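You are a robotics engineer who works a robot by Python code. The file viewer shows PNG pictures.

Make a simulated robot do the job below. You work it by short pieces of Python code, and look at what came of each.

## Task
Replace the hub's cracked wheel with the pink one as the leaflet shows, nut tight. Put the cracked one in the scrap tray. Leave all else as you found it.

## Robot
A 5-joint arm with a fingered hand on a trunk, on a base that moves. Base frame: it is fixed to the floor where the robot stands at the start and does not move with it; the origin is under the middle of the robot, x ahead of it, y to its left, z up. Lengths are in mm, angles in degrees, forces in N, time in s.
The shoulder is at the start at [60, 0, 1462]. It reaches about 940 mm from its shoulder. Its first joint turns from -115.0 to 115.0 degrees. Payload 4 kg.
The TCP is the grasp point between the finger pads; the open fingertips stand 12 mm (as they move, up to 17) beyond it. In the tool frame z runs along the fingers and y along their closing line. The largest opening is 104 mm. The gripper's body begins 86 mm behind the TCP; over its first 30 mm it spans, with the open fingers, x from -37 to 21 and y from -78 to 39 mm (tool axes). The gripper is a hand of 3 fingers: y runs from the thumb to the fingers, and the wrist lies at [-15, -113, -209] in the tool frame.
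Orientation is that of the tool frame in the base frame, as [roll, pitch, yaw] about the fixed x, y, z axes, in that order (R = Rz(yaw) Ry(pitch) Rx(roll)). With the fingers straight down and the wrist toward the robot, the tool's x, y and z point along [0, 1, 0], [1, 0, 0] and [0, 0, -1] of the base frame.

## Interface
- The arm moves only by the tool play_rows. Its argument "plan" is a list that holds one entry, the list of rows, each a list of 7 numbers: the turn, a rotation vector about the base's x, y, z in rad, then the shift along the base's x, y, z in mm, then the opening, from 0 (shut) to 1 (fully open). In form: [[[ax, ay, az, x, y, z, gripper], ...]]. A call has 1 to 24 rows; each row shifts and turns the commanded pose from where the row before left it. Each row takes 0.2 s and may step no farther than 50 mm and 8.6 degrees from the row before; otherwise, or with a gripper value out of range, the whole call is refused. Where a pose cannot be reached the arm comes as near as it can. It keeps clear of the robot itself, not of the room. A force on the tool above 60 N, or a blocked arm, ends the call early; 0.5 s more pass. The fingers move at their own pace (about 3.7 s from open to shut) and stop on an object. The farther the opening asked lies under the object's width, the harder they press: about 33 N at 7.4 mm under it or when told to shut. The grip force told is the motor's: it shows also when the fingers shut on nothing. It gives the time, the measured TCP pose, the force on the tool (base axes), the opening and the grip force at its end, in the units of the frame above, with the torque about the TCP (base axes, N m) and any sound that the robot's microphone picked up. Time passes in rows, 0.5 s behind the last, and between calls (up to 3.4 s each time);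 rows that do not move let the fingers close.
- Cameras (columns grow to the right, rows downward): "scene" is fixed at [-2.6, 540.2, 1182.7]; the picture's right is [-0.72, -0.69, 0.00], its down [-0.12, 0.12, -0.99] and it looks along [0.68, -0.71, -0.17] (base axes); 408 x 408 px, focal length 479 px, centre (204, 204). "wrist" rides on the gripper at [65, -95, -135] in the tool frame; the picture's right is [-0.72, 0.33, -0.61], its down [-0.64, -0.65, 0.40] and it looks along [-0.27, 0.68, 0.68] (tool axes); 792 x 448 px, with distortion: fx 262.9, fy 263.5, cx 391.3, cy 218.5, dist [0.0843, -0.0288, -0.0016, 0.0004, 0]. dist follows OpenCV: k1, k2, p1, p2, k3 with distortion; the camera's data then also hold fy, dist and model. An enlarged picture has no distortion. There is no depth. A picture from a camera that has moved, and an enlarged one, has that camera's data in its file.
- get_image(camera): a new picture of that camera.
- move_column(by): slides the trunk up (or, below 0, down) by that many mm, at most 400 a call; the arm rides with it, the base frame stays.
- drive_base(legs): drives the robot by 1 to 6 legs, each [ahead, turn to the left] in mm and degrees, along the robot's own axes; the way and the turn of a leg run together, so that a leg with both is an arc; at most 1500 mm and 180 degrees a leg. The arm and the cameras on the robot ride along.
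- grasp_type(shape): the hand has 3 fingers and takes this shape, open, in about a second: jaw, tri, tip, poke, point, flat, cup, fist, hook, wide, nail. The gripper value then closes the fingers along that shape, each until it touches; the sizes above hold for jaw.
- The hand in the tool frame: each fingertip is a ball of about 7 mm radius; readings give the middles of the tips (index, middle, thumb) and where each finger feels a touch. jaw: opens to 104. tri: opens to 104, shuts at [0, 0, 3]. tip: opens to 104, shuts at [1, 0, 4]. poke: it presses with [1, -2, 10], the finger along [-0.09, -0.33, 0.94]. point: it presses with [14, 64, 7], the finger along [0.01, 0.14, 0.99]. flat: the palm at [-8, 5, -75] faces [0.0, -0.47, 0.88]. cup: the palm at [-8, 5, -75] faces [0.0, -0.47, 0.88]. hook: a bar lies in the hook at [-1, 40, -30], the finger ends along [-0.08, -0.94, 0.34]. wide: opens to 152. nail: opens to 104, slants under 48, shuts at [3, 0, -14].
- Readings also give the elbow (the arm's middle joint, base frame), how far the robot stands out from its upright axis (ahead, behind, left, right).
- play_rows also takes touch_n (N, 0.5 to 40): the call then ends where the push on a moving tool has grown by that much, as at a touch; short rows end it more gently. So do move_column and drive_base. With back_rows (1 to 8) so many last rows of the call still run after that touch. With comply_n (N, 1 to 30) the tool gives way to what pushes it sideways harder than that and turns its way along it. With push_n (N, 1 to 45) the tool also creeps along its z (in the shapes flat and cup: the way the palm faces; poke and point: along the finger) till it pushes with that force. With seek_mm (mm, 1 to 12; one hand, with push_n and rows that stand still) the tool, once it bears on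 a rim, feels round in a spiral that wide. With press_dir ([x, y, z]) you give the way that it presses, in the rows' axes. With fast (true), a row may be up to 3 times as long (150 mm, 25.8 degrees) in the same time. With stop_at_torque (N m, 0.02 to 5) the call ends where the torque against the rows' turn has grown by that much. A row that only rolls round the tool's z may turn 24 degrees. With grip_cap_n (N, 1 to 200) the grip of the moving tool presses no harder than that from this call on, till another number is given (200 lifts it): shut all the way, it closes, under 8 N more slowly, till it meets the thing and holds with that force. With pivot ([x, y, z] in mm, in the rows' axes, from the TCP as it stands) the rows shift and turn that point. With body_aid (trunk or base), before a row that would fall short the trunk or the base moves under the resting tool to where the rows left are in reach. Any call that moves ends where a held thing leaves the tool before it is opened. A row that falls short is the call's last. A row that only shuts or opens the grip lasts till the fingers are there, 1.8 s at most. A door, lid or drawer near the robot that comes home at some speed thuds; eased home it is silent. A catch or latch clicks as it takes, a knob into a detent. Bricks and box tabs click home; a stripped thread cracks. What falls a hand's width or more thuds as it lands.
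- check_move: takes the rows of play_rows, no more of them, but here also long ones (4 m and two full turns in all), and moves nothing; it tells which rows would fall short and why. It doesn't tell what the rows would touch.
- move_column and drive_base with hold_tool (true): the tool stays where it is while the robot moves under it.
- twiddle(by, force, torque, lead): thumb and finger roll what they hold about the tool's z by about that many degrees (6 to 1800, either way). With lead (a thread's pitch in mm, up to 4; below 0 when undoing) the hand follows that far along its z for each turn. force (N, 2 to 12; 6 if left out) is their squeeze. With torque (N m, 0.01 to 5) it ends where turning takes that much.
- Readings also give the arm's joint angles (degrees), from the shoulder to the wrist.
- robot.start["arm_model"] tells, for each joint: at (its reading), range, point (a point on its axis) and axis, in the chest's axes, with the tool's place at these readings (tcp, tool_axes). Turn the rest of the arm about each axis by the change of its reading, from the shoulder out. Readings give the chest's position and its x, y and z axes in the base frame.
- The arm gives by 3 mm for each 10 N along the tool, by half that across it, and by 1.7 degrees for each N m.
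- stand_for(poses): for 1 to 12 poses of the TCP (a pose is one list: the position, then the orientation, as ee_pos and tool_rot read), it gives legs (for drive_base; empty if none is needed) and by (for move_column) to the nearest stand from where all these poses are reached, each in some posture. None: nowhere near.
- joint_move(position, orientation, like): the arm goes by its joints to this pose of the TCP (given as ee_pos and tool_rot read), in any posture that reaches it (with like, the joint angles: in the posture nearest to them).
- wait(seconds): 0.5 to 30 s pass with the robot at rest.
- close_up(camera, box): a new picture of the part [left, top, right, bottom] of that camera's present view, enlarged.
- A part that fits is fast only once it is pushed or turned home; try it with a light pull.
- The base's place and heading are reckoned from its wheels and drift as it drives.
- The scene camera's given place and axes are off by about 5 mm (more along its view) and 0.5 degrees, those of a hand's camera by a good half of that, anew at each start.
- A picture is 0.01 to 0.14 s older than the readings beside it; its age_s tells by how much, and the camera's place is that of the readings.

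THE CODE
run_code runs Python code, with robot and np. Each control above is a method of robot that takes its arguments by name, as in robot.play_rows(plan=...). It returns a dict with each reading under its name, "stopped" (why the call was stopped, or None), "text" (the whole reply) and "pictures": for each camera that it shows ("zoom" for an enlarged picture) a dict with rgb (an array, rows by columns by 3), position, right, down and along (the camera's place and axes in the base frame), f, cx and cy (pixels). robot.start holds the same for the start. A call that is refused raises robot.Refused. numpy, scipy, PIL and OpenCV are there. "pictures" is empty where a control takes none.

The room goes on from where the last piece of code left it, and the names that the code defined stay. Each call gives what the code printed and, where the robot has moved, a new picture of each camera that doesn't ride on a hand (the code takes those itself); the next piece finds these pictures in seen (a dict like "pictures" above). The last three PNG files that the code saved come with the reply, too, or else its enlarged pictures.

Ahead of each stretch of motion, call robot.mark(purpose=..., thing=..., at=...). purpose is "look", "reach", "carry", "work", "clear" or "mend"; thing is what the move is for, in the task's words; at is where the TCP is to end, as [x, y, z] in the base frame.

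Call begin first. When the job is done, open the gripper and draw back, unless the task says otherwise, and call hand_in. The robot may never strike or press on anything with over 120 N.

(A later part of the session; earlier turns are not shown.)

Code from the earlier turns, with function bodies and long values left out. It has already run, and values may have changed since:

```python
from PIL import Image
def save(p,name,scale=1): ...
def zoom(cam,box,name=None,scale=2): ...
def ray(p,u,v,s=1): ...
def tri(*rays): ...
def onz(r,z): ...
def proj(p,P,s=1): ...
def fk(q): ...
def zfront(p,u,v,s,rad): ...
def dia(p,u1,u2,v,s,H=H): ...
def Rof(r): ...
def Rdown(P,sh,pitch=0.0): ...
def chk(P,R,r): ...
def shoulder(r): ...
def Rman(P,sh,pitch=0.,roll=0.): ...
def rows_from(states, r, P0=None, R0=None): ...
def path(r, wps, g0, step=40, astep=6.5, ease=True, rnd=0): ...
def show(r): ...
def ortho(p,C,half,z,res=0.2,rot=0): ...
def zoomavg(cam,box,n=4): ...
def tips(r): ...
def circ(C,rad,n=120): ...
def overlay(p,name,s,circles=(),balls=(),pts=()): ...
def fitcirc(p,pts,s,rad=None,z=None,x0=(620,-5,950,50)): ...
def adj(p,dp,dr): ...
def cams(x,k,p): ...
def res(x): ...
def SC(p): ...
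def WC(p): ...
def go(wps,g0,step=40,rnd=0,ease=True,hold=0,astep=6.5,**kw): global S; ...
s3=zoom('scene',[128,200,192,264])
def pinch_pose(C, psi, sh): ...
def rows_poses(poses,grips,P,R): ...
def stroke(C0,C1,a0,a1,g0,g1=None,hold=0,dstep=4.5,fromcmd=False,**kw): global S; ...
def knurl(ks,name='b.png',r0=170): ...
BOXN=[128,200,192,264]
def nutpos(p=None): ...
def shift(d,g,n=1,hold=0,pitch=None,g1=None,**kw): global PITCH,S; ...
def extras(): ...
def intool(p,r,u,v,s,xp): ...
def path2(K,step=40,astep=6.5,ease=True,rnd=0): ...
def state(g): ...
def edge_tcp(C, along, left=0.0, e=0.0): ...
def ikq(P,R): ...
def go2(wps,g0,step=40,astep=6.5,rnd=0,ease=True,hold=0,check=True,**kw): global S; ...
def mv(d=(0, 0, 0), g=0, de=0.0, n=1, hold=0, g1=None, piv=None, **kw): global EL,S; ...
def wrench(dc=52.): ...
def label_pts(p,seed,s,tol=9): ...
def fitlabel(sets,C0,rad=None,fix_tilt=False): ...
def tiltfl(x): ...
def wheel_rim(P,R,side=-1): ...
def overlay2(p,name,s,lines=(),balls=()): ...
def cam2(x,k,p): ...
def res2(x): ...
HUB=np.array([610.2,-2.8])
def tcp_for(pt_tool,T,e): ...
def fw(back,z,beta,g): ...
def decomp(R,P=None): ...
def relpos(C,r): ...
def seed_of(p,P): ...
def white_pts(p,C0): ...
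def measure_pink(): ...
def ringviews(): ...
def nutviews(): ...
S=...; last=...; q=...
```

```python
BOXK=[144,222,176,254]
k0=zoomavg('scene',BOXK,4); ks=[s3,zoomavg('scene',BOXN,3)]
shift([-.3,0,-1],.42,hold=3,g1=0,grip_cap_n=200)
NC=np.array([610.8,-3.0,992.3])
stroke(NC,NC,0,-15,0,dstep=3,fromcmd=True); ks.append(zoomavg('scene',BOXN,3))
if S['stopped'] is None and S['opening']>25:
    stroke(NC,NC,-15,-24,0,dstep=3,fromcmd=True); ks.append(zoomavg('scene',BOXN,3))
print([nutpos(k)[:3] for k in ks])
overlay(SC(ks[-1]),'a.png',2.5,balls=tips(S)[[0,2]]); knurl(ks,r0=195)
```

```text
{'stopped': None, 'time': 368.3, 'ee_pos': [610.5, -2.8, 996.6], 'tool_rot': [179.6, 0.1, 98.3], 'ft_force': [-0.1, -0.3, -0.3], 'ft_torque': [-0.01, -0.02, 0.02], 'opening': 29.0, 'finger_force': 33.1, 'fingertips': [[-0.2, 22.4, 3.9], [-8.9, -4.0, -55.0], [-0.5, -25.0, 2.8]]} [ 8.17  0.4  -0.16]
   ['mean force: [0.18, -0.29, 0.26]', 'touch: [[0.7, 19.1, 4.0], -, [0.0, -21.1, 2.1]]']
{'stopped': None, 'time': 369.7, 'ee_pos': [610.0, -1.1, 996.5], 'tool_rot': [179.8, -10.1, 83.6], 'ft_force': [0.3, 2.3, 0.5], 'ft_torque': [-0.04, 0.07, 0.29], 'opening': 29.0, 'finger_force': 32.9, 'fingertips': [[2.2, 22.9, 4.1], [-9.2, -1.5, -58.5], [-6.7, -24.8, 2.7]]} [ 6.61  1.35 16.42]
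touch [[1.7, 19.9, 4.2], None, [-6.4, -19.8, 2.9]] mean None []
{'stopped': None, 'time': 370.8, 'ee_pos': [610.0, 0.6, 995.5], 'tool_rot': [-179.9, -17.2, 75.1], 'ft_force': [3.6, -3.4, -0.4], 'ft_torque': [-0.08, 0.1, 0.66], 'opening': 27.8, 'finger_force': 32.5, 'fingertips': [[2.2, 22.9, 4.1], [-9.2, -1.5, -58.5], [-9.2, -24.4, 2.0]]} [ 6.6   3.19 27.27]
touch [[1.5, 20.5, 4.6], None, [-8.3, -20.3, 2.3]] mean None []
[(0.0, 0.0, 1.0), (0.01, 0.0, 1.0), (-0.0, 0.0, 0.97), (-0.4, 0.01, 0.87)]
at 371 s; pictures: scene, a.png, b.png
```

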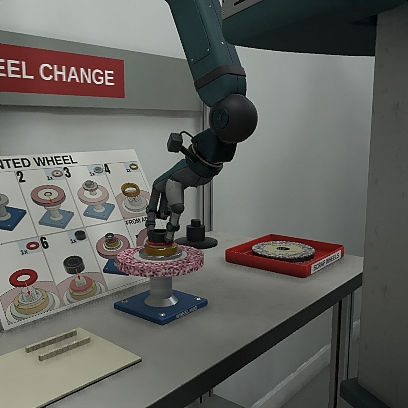

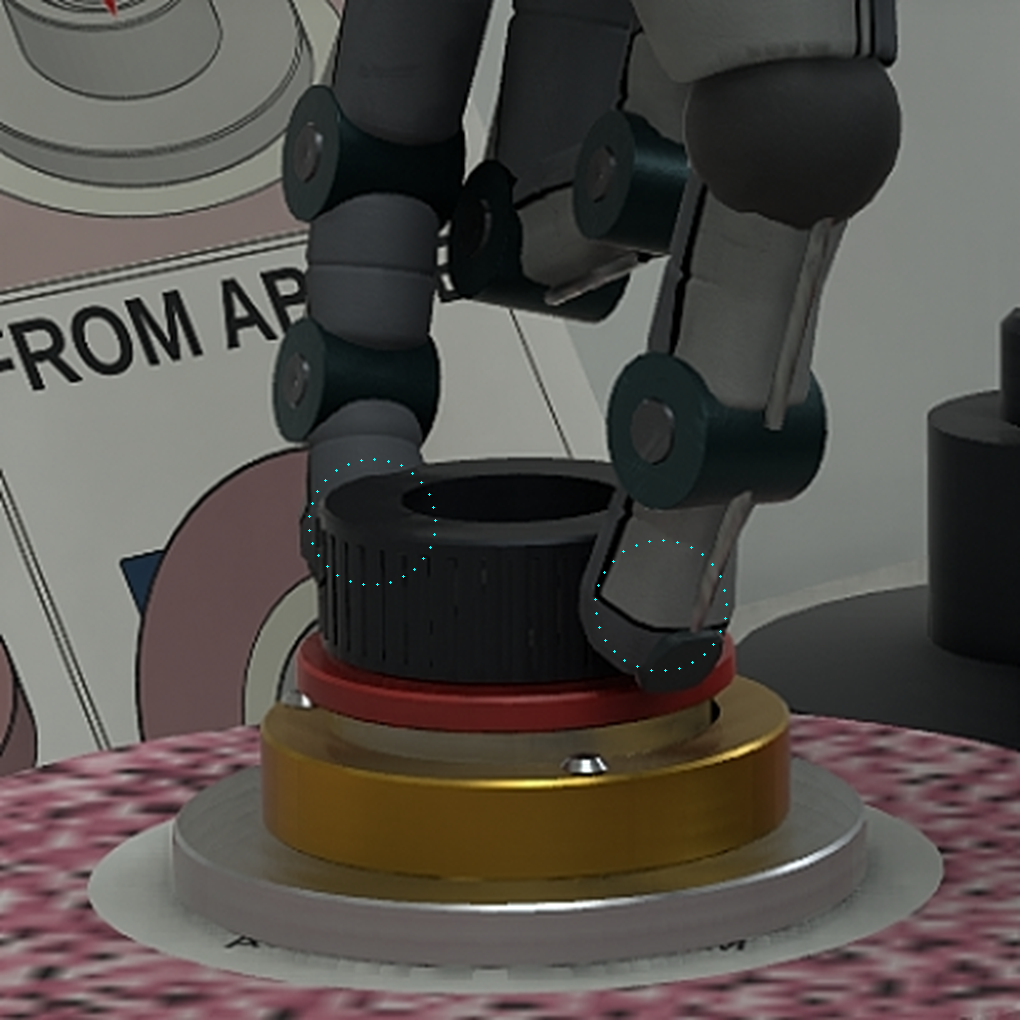

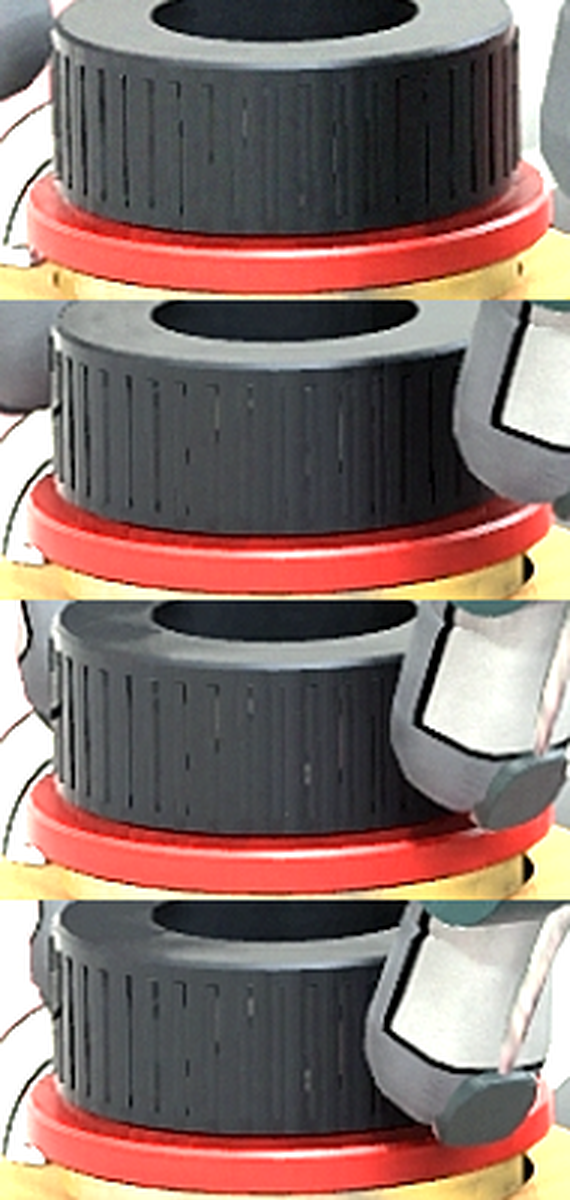

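```python
stroke(NC,NC+[0,-.5,0],-24,-30,0,dstep=3,fromcmd=True); ks.append(zoomavg('scene',BOXN,3)); print(S['text'])
knurl([ks[0],ks[1],ks[-2],ks[-1]],'a.png',r0=195)
```

```text
{'stopped': 'stopped in row 2: the held thing left the tool; the commanded pose is now the measured one', 'time': 372.4, 'ee_pos': [626.8, -1.3, 994.2], 'tool_rot': [178.9, -23.2, 68.7], 'ft_force': [15.7, 1.1, -6.2], 'ft_torque': [-0.01, 0.0, 0.02], 'opening': 16.2, 'finger_force': 32.6, 'fingertips': [[1.0, 7.6, 1.8], [-8.8, -2.2, -59.3], [10.6, 13.4, -10.5]]} [ 5.38  6.67 34.78]
touch [[1.7, 6.8, -0.4], None, None] mean None []
time: 372.4
ee_pos: [626.8, -1.3, 994.2]
tool_rot: [178.9, -23.2, 68.7]
ft_force: [15.7, 1.1, -6.2]
ft_torque: [-0.01, 0.0, 0.02]
opening: 16.2
finger_force: 32.6
shape: tip
fingertips: [[1.0, 7.6, 1.8], [-8.8, -2.2, -59.3], [10.6, 13.4, -10.5]]
touch: [[1.7, 6.8, -0.4], -, -]
joint angles: [-30.2, 74.0, 0.0, 129.3, 0.0, -67.0, 34.8]
elbow: [585.7, -39.9, 1518.7]
joints allow a turn about the tool's z of: [0.0, 0.0]
trunk travel left (down, up): [-975.0, 15.0]
robot x, y, heading: [198.7, -44.1, -24.4]
stands out: [433.0, 286.0, 326.0, 326.0]
chest position: [199.8, -43.8, 1462.3]
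chest axes: [[0.9077, -0.4195, -0.0018], [0.4195, 0.9077, -0.0011], [0.0021, 0.0002, 1.0]]
stopped in row 2: the held thing left the tool; the commanded pose is now the measured one
at 373 s; pictures: scene, a.png
```

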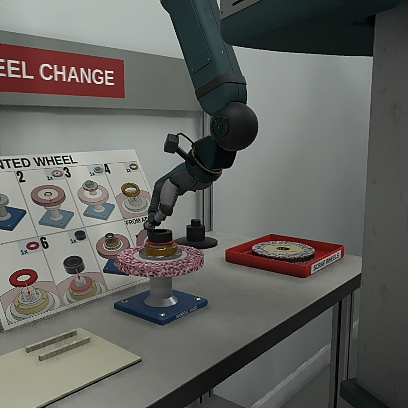

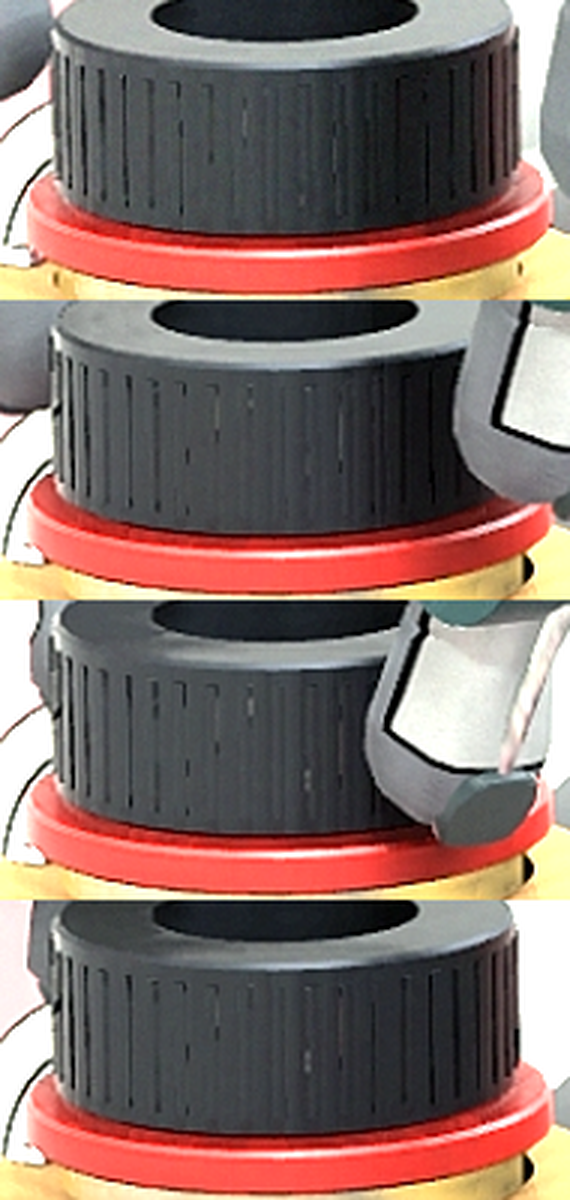

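```python
print(tips(S))
s17=zoomavg('scene',[120,185,200,265],2); overlay(SC(s17),'a.png',2.5,balls=tips(S)[[0,2]])
w17=zoomavg('wrist',[250,160,470,360],2); overlay(WC(w17),'b.png',1.6,balls=tips(S)[[0,2]]); print(nutpos()[:3])
```

```text
[[ 634.48   -2.61  993.07]
 [ 612.27  -29.37 1045.19]
 [ 641.09   -0.96 1008.26]]
(-0.01, 0.0, 0.9)
at 373 s; pictures: a.png, b.png
```

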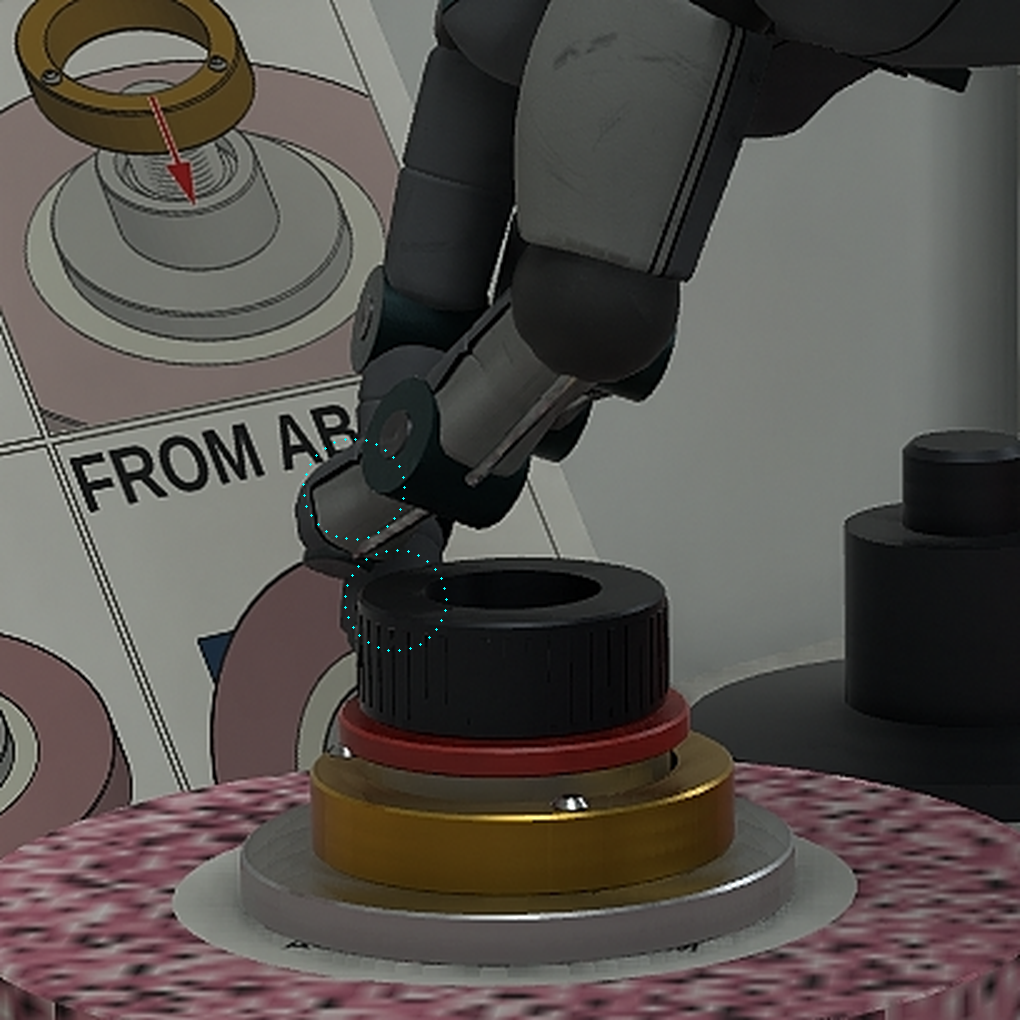

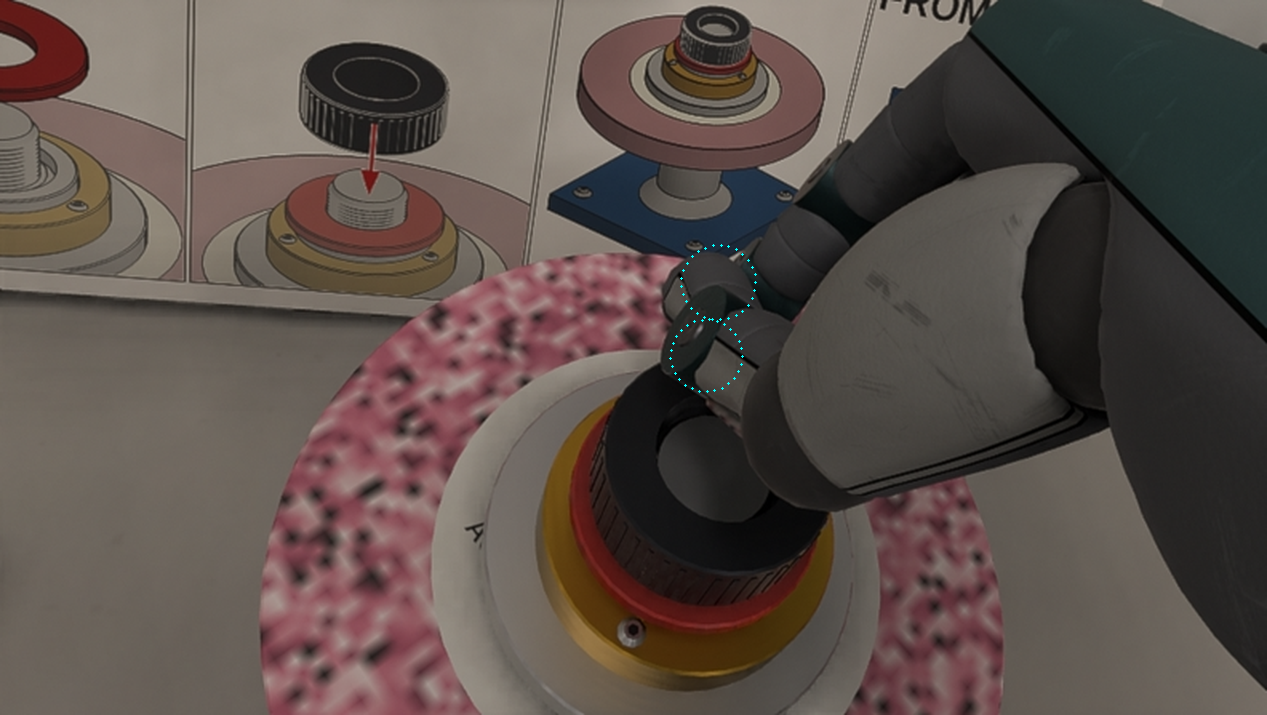

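```python
robot.mark(purpose='clear',thing='nut',at=[535,-95,1095])
s0_=state(0); P=np.array(s0_[:3])
first=[[*(P+[7,-1,4]),s0_[3],s0_[4],0],[*(P+[11,-1.5,14]),s0_[3],s0_[4],0],[*(P+[10,-2,30]),s0_[3],s0_[4]-1,0]]
rest=path2([first[-1],[*(P+[4,-6,65]),s0_[3]-1,s0_[4]-6,.6],[535,-95,1095,5,0,1]],step=28,astep=6.5,rnd=2)
rows=rows_from(np.vstack([first,rest]),S)+[[0,0,0,0,0,0,1]]*4
c=robot.check_move(plan=[rows])['text']; print(len(rows),c)
if c.startswith('every'):
    S=robot.play_rows(plan=[rows]); print(S['text'])
f1=zoomavg('scene',[112,205,212,305],3); overlay(f1,'a.png',2.2)
f2=zoomavg('scene',[160,185,360,385],3); overlay(f2,'b.png',2.2)
kf=zoomavg('scene',BOXN,3); print(nutpos(kf)[:3]); knurl([ks[0],ks[-2],kf],'c.png',r0=175)
```

```text
15 would fall short: row 8, 9, 10, 11 (row 8: joint 3 at its end (1 is at the shoulder); short by 16.0 mm and 2.0 degrees; no clear posture reaches the last pose from here; it does with the tool turned by [4.0, 30.0, 0.0] degrees about the base axes; with body_aid the robot looks for a place from which the rows are in reach)
fingertips at the last pose, as now bent (base frame): [[538.0, -96.0, 1096.0], [521.0, -103.0, 1159.0], [538.0, -87.0, 1105.0]]
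(-0.01, 0.0, 0.9)
at 373 s; pictures: scene, a.png, b.png, c.png
```

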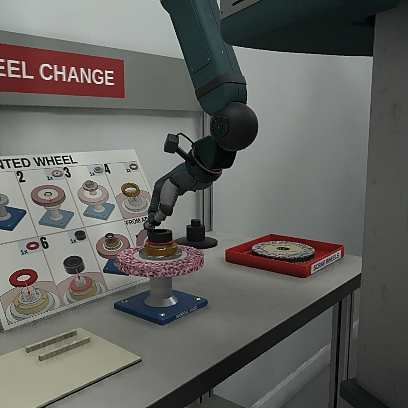

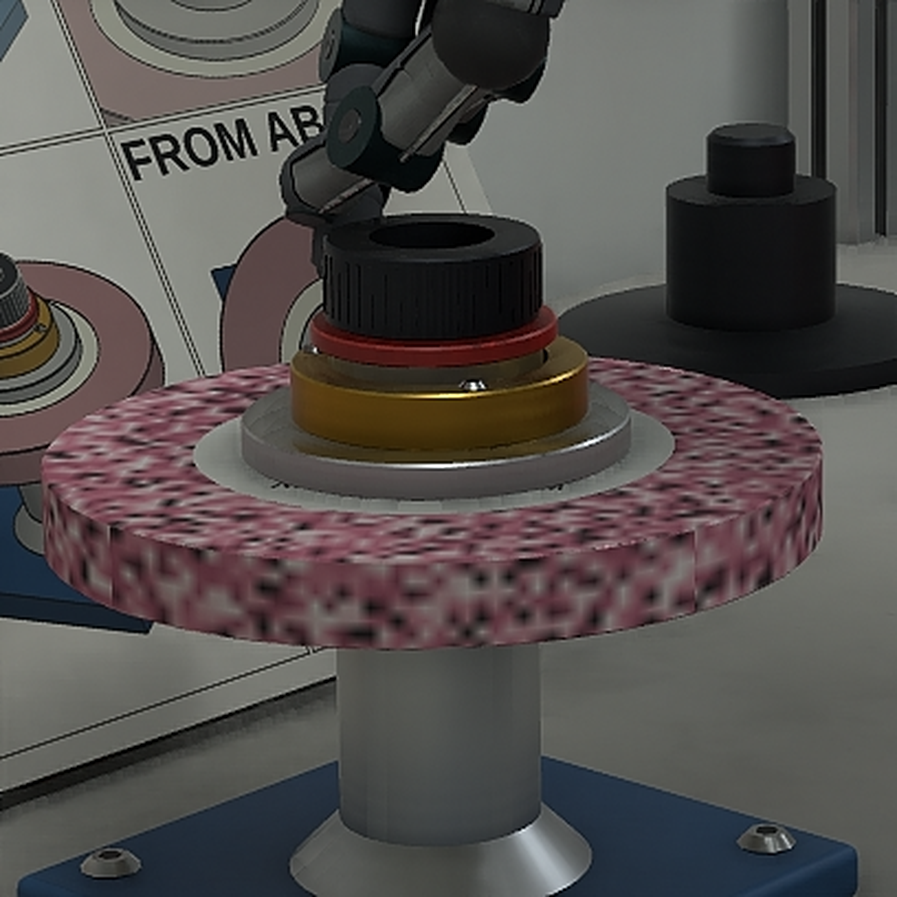

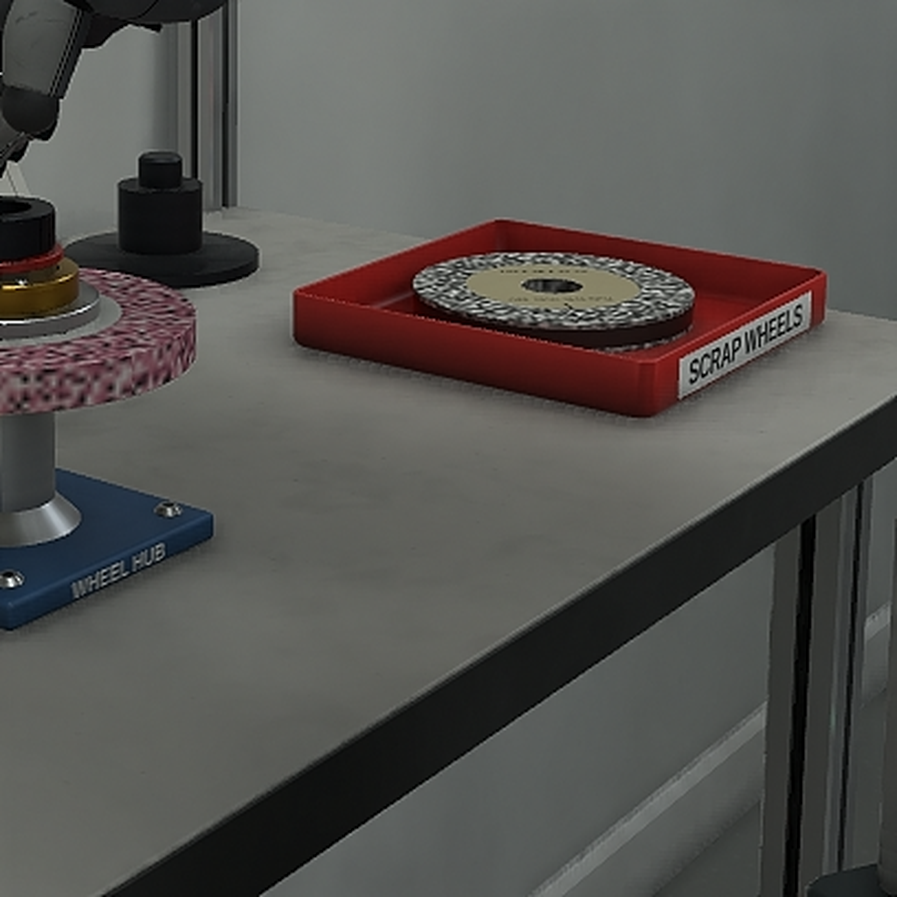

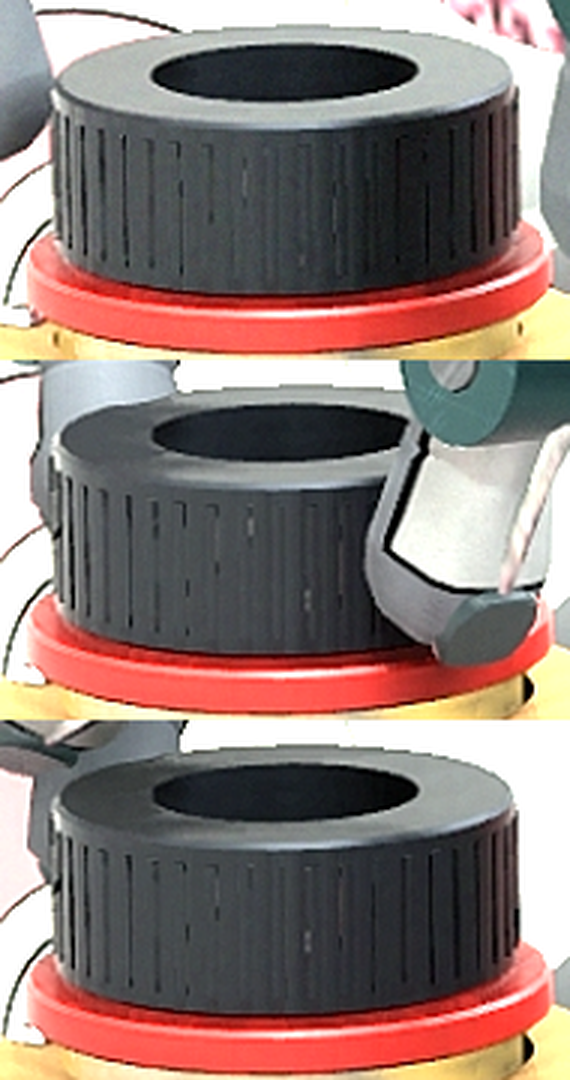

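```python
robot.mark(purpose='clear',thing='nut',at=[560,-170,1055])
rest=path2([first[-1],[*(P+[4,-8,62]),s0_[3],s0_[4]-6,.6],[560,-170,1055,10,0,1]],step=30,astep=6.5,rnd=2)
rows=rows_from(np.vstack([first,rest]),S)+[[0,0,0,0,0,0,1]]*3
c=robot.check_move(plan=[rows])['text']; print(len(rows),c)
if c.startswith('every'):
    S=robot.play_rows(plan=[rows]); print(S['text'])
    f1=zoomavg('scene',[112,205,212,305],3); overlay(f1,'a.png',2.2)
    kf=zoomavg('scene',BOXN,3); print(nutpos(kf)[:3]); knurl([ks[0],ks[-1],kf],'b.png',r0=175)
    save(robot.get_image(camera='wrist')['pictures']['wrist'],'c.png',1.4)
```

```text
15 every row is in reach
fingertips at the last pose, as now bent (base frame): [[563.0, -173.0, 1057.0], [539.0, -175.0, 1118.0], [564.0, -164.0, 1065.0]]
time: 374.0
ee_pos: [629.6, -3.7, 1022.4]
tool_rot: [178.8, -22.5, 68.9]
ft_force: [-0.8, -1.3, 0.5]
ft_torque: [0.02, -0.01, -0.03]
opening: 11.4
finger_force: 0.1
shape: tip
fingertips: [[1.1, 6.5, 2.1], [-7.7, -4.1, -49.6], [9.9, 2.9, -2.1]]
joint angles: [-29.7, 68.5, 0.0, 132.7, 0.0, -64.7, 33.8]
elbow: [580.0, -42.1, 1551.3]
joints allow a turn about the tool's z of: [0.0, 0.0]
trunk travel left (down, up): [-975.0, 15.0]
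robot x, y, heading: [198.7, -44.1, -24.4]
stands out: [425.0, 286.0, 326.0, 326.0]
chest position: [196.3, -43.8, 1461.3]
chest axes: [[0.9079, -0.4191, 0.0001], [0.4191, 0.9079, -0.0001], [-0.0001, 0.0001, 1.0]]
stopped in row 3: the held thing left the tool; the commanded pose is now the measured one
(0.01, 0.0, 1.0)
at 375 s; pictures: scene, a.png, b.png, c.png
```

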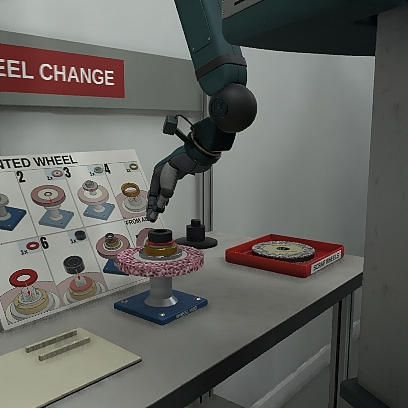

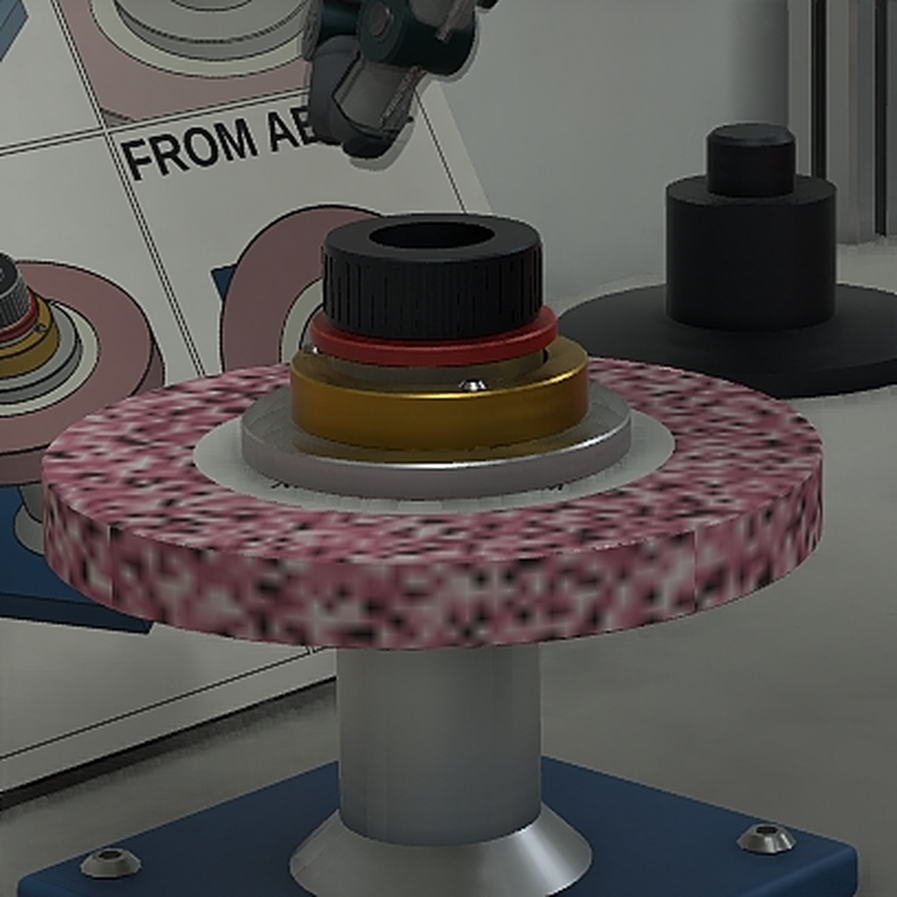

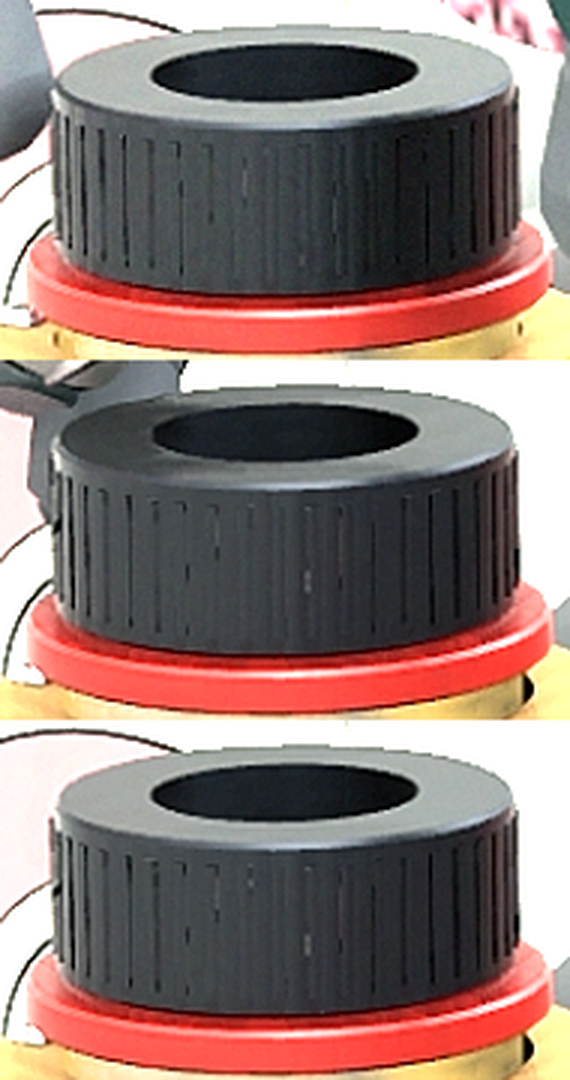

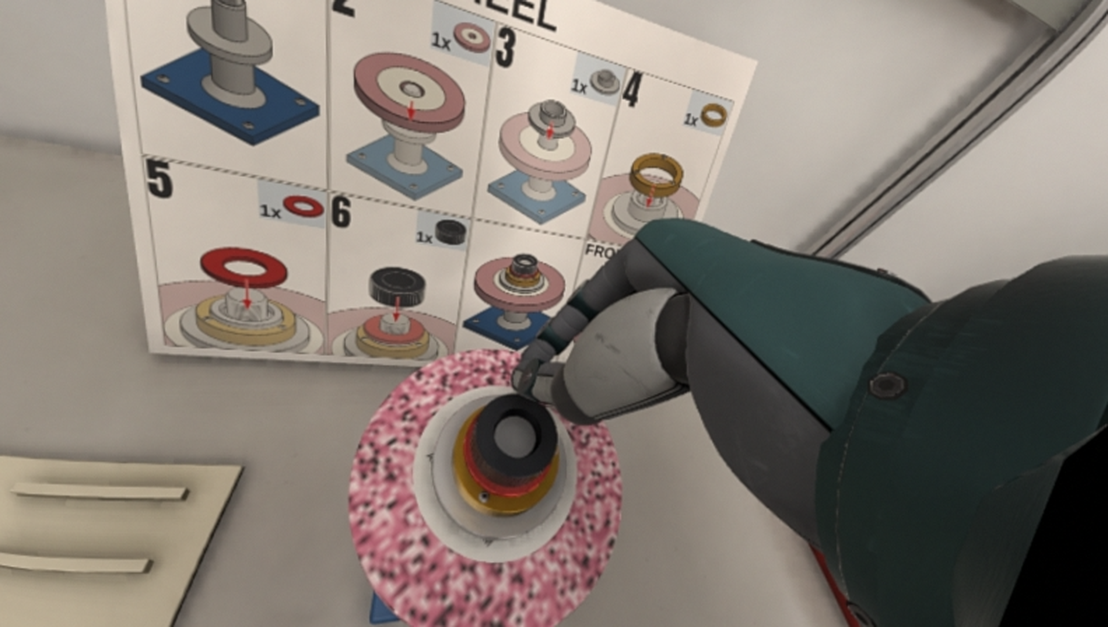

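```python
s0_=state(.2)
go2([[624,-15,1054,s0_[3],s0_[4]-6,.6],[560,-170,1055,10,0,1]],.2,step=28,astep=6,rnd=2,hold=3)
f1=zoomavg('scene',[112,205,212,305],3); overlay(f1,'a.png',2.2)
f2=zoomavg('scene',[160,185,360,385],3); overlay(f2,'b.png',2)
print(nutpos()[:3])
a=robot.start['pictures']['scene']['rgb']; b=robot.get_image(camera='scene')['pictures']['scene']['rgb']
Image.fromarray(np.hstack([a,b]).astype(np.uint8)).resize((1428,714),Image.LANCZOS).save('c.png')
```

```text
{'stopped': None, 'time': 377.4, 'ee_pos': [561.1, -169.0, 1054.4], 'tool_rot': [170.0, -0.1, 69.2], 'ft_force': [0.0, -0.8, -0.4], 'ft_torque': [0.0, 0.0, -0.02], 'opening': 101.4, 'finger_force': 0.0, 'fingertips': [[-1.2, 58.9, 3.4], [-9.1, -3.7, -46.8], [0.6, -59.6, 0.5]]} [-20.71  10.     0.14]
   ['mean force: [-0.14, 0.24, -0.47]']
(0.01, 0.0, 1.0)
at 377 s; pictures: scene, a.png, b.png, c.png
```

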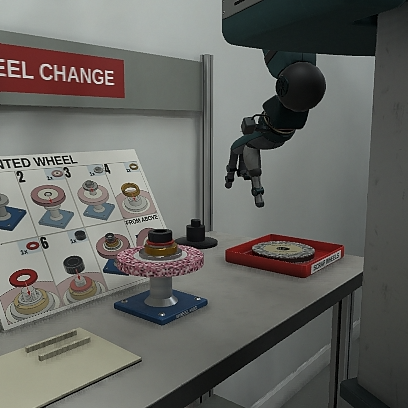

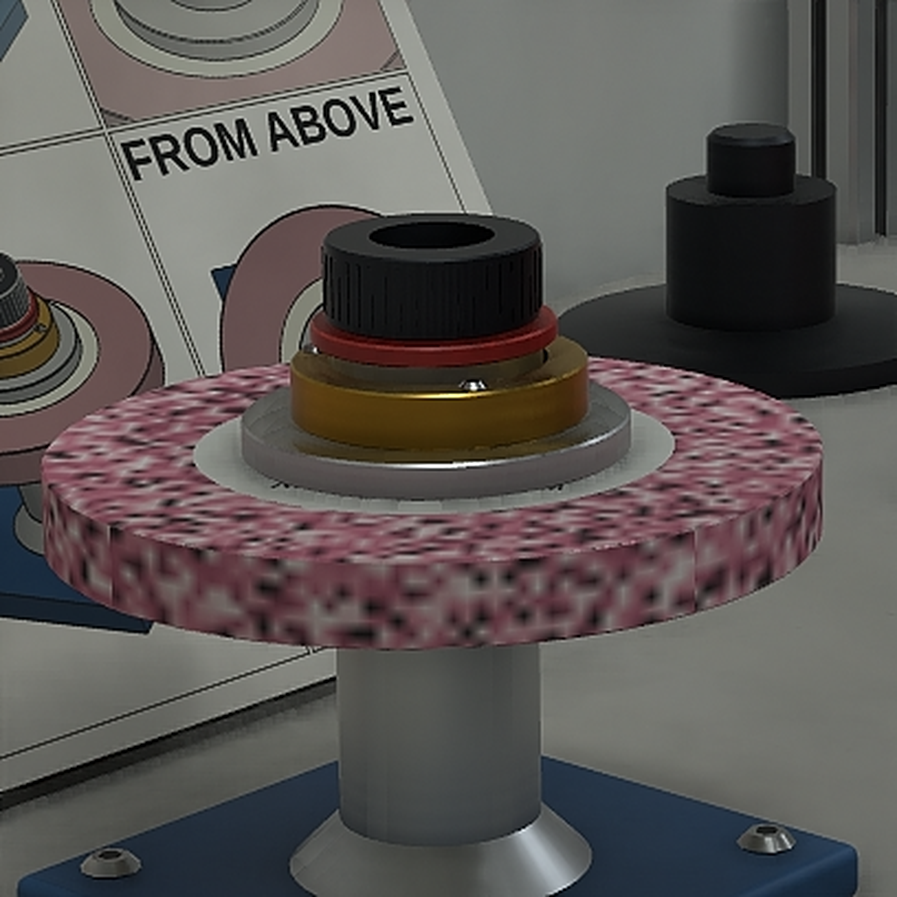

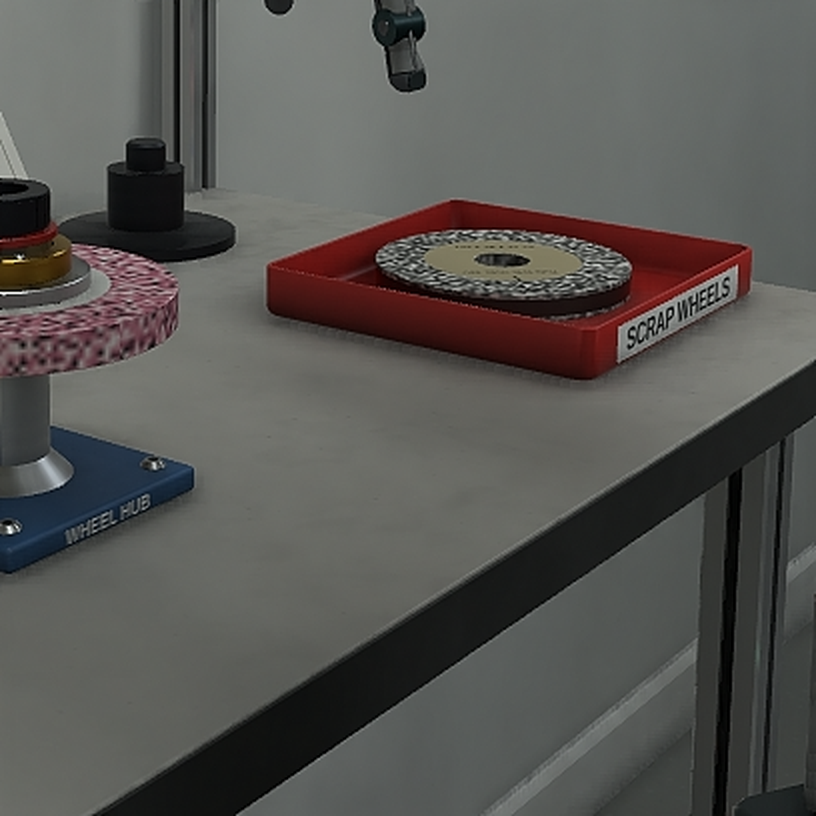

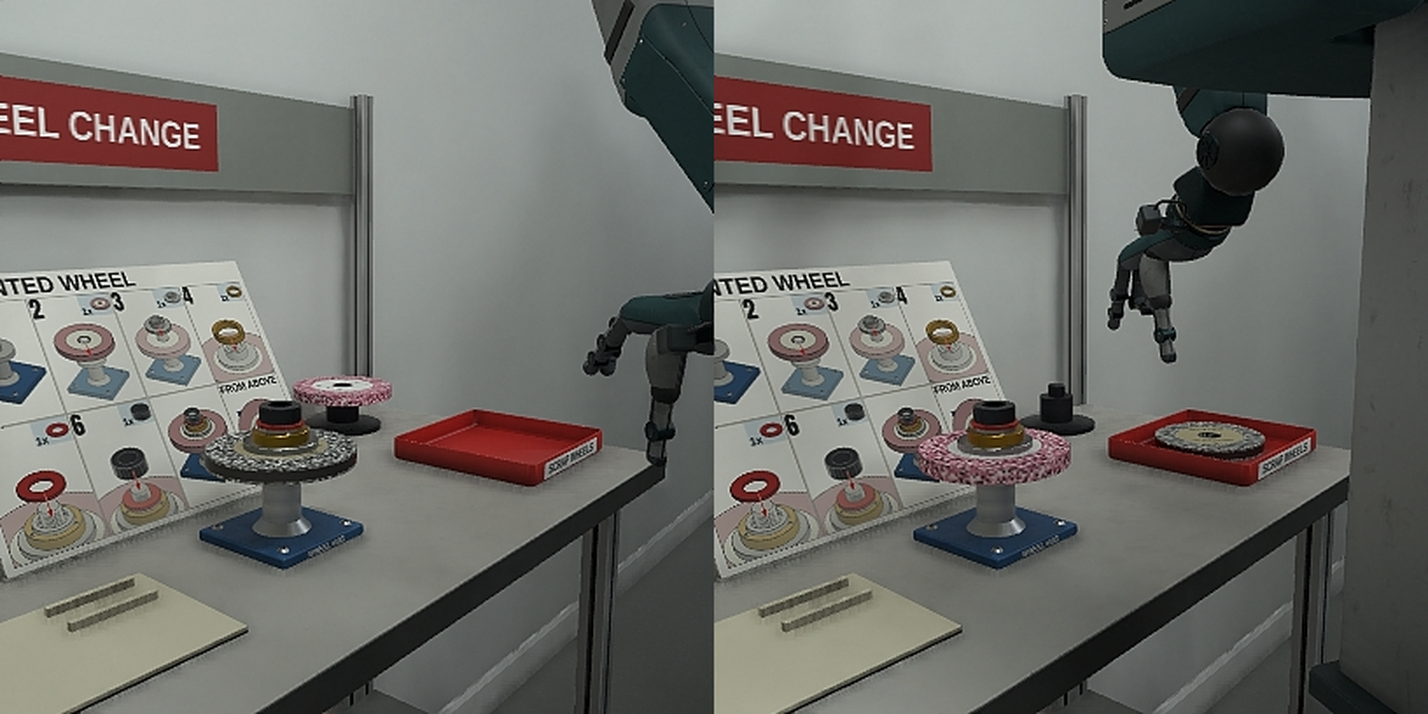

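Request:
hand_in()

```text
Handed in.
```

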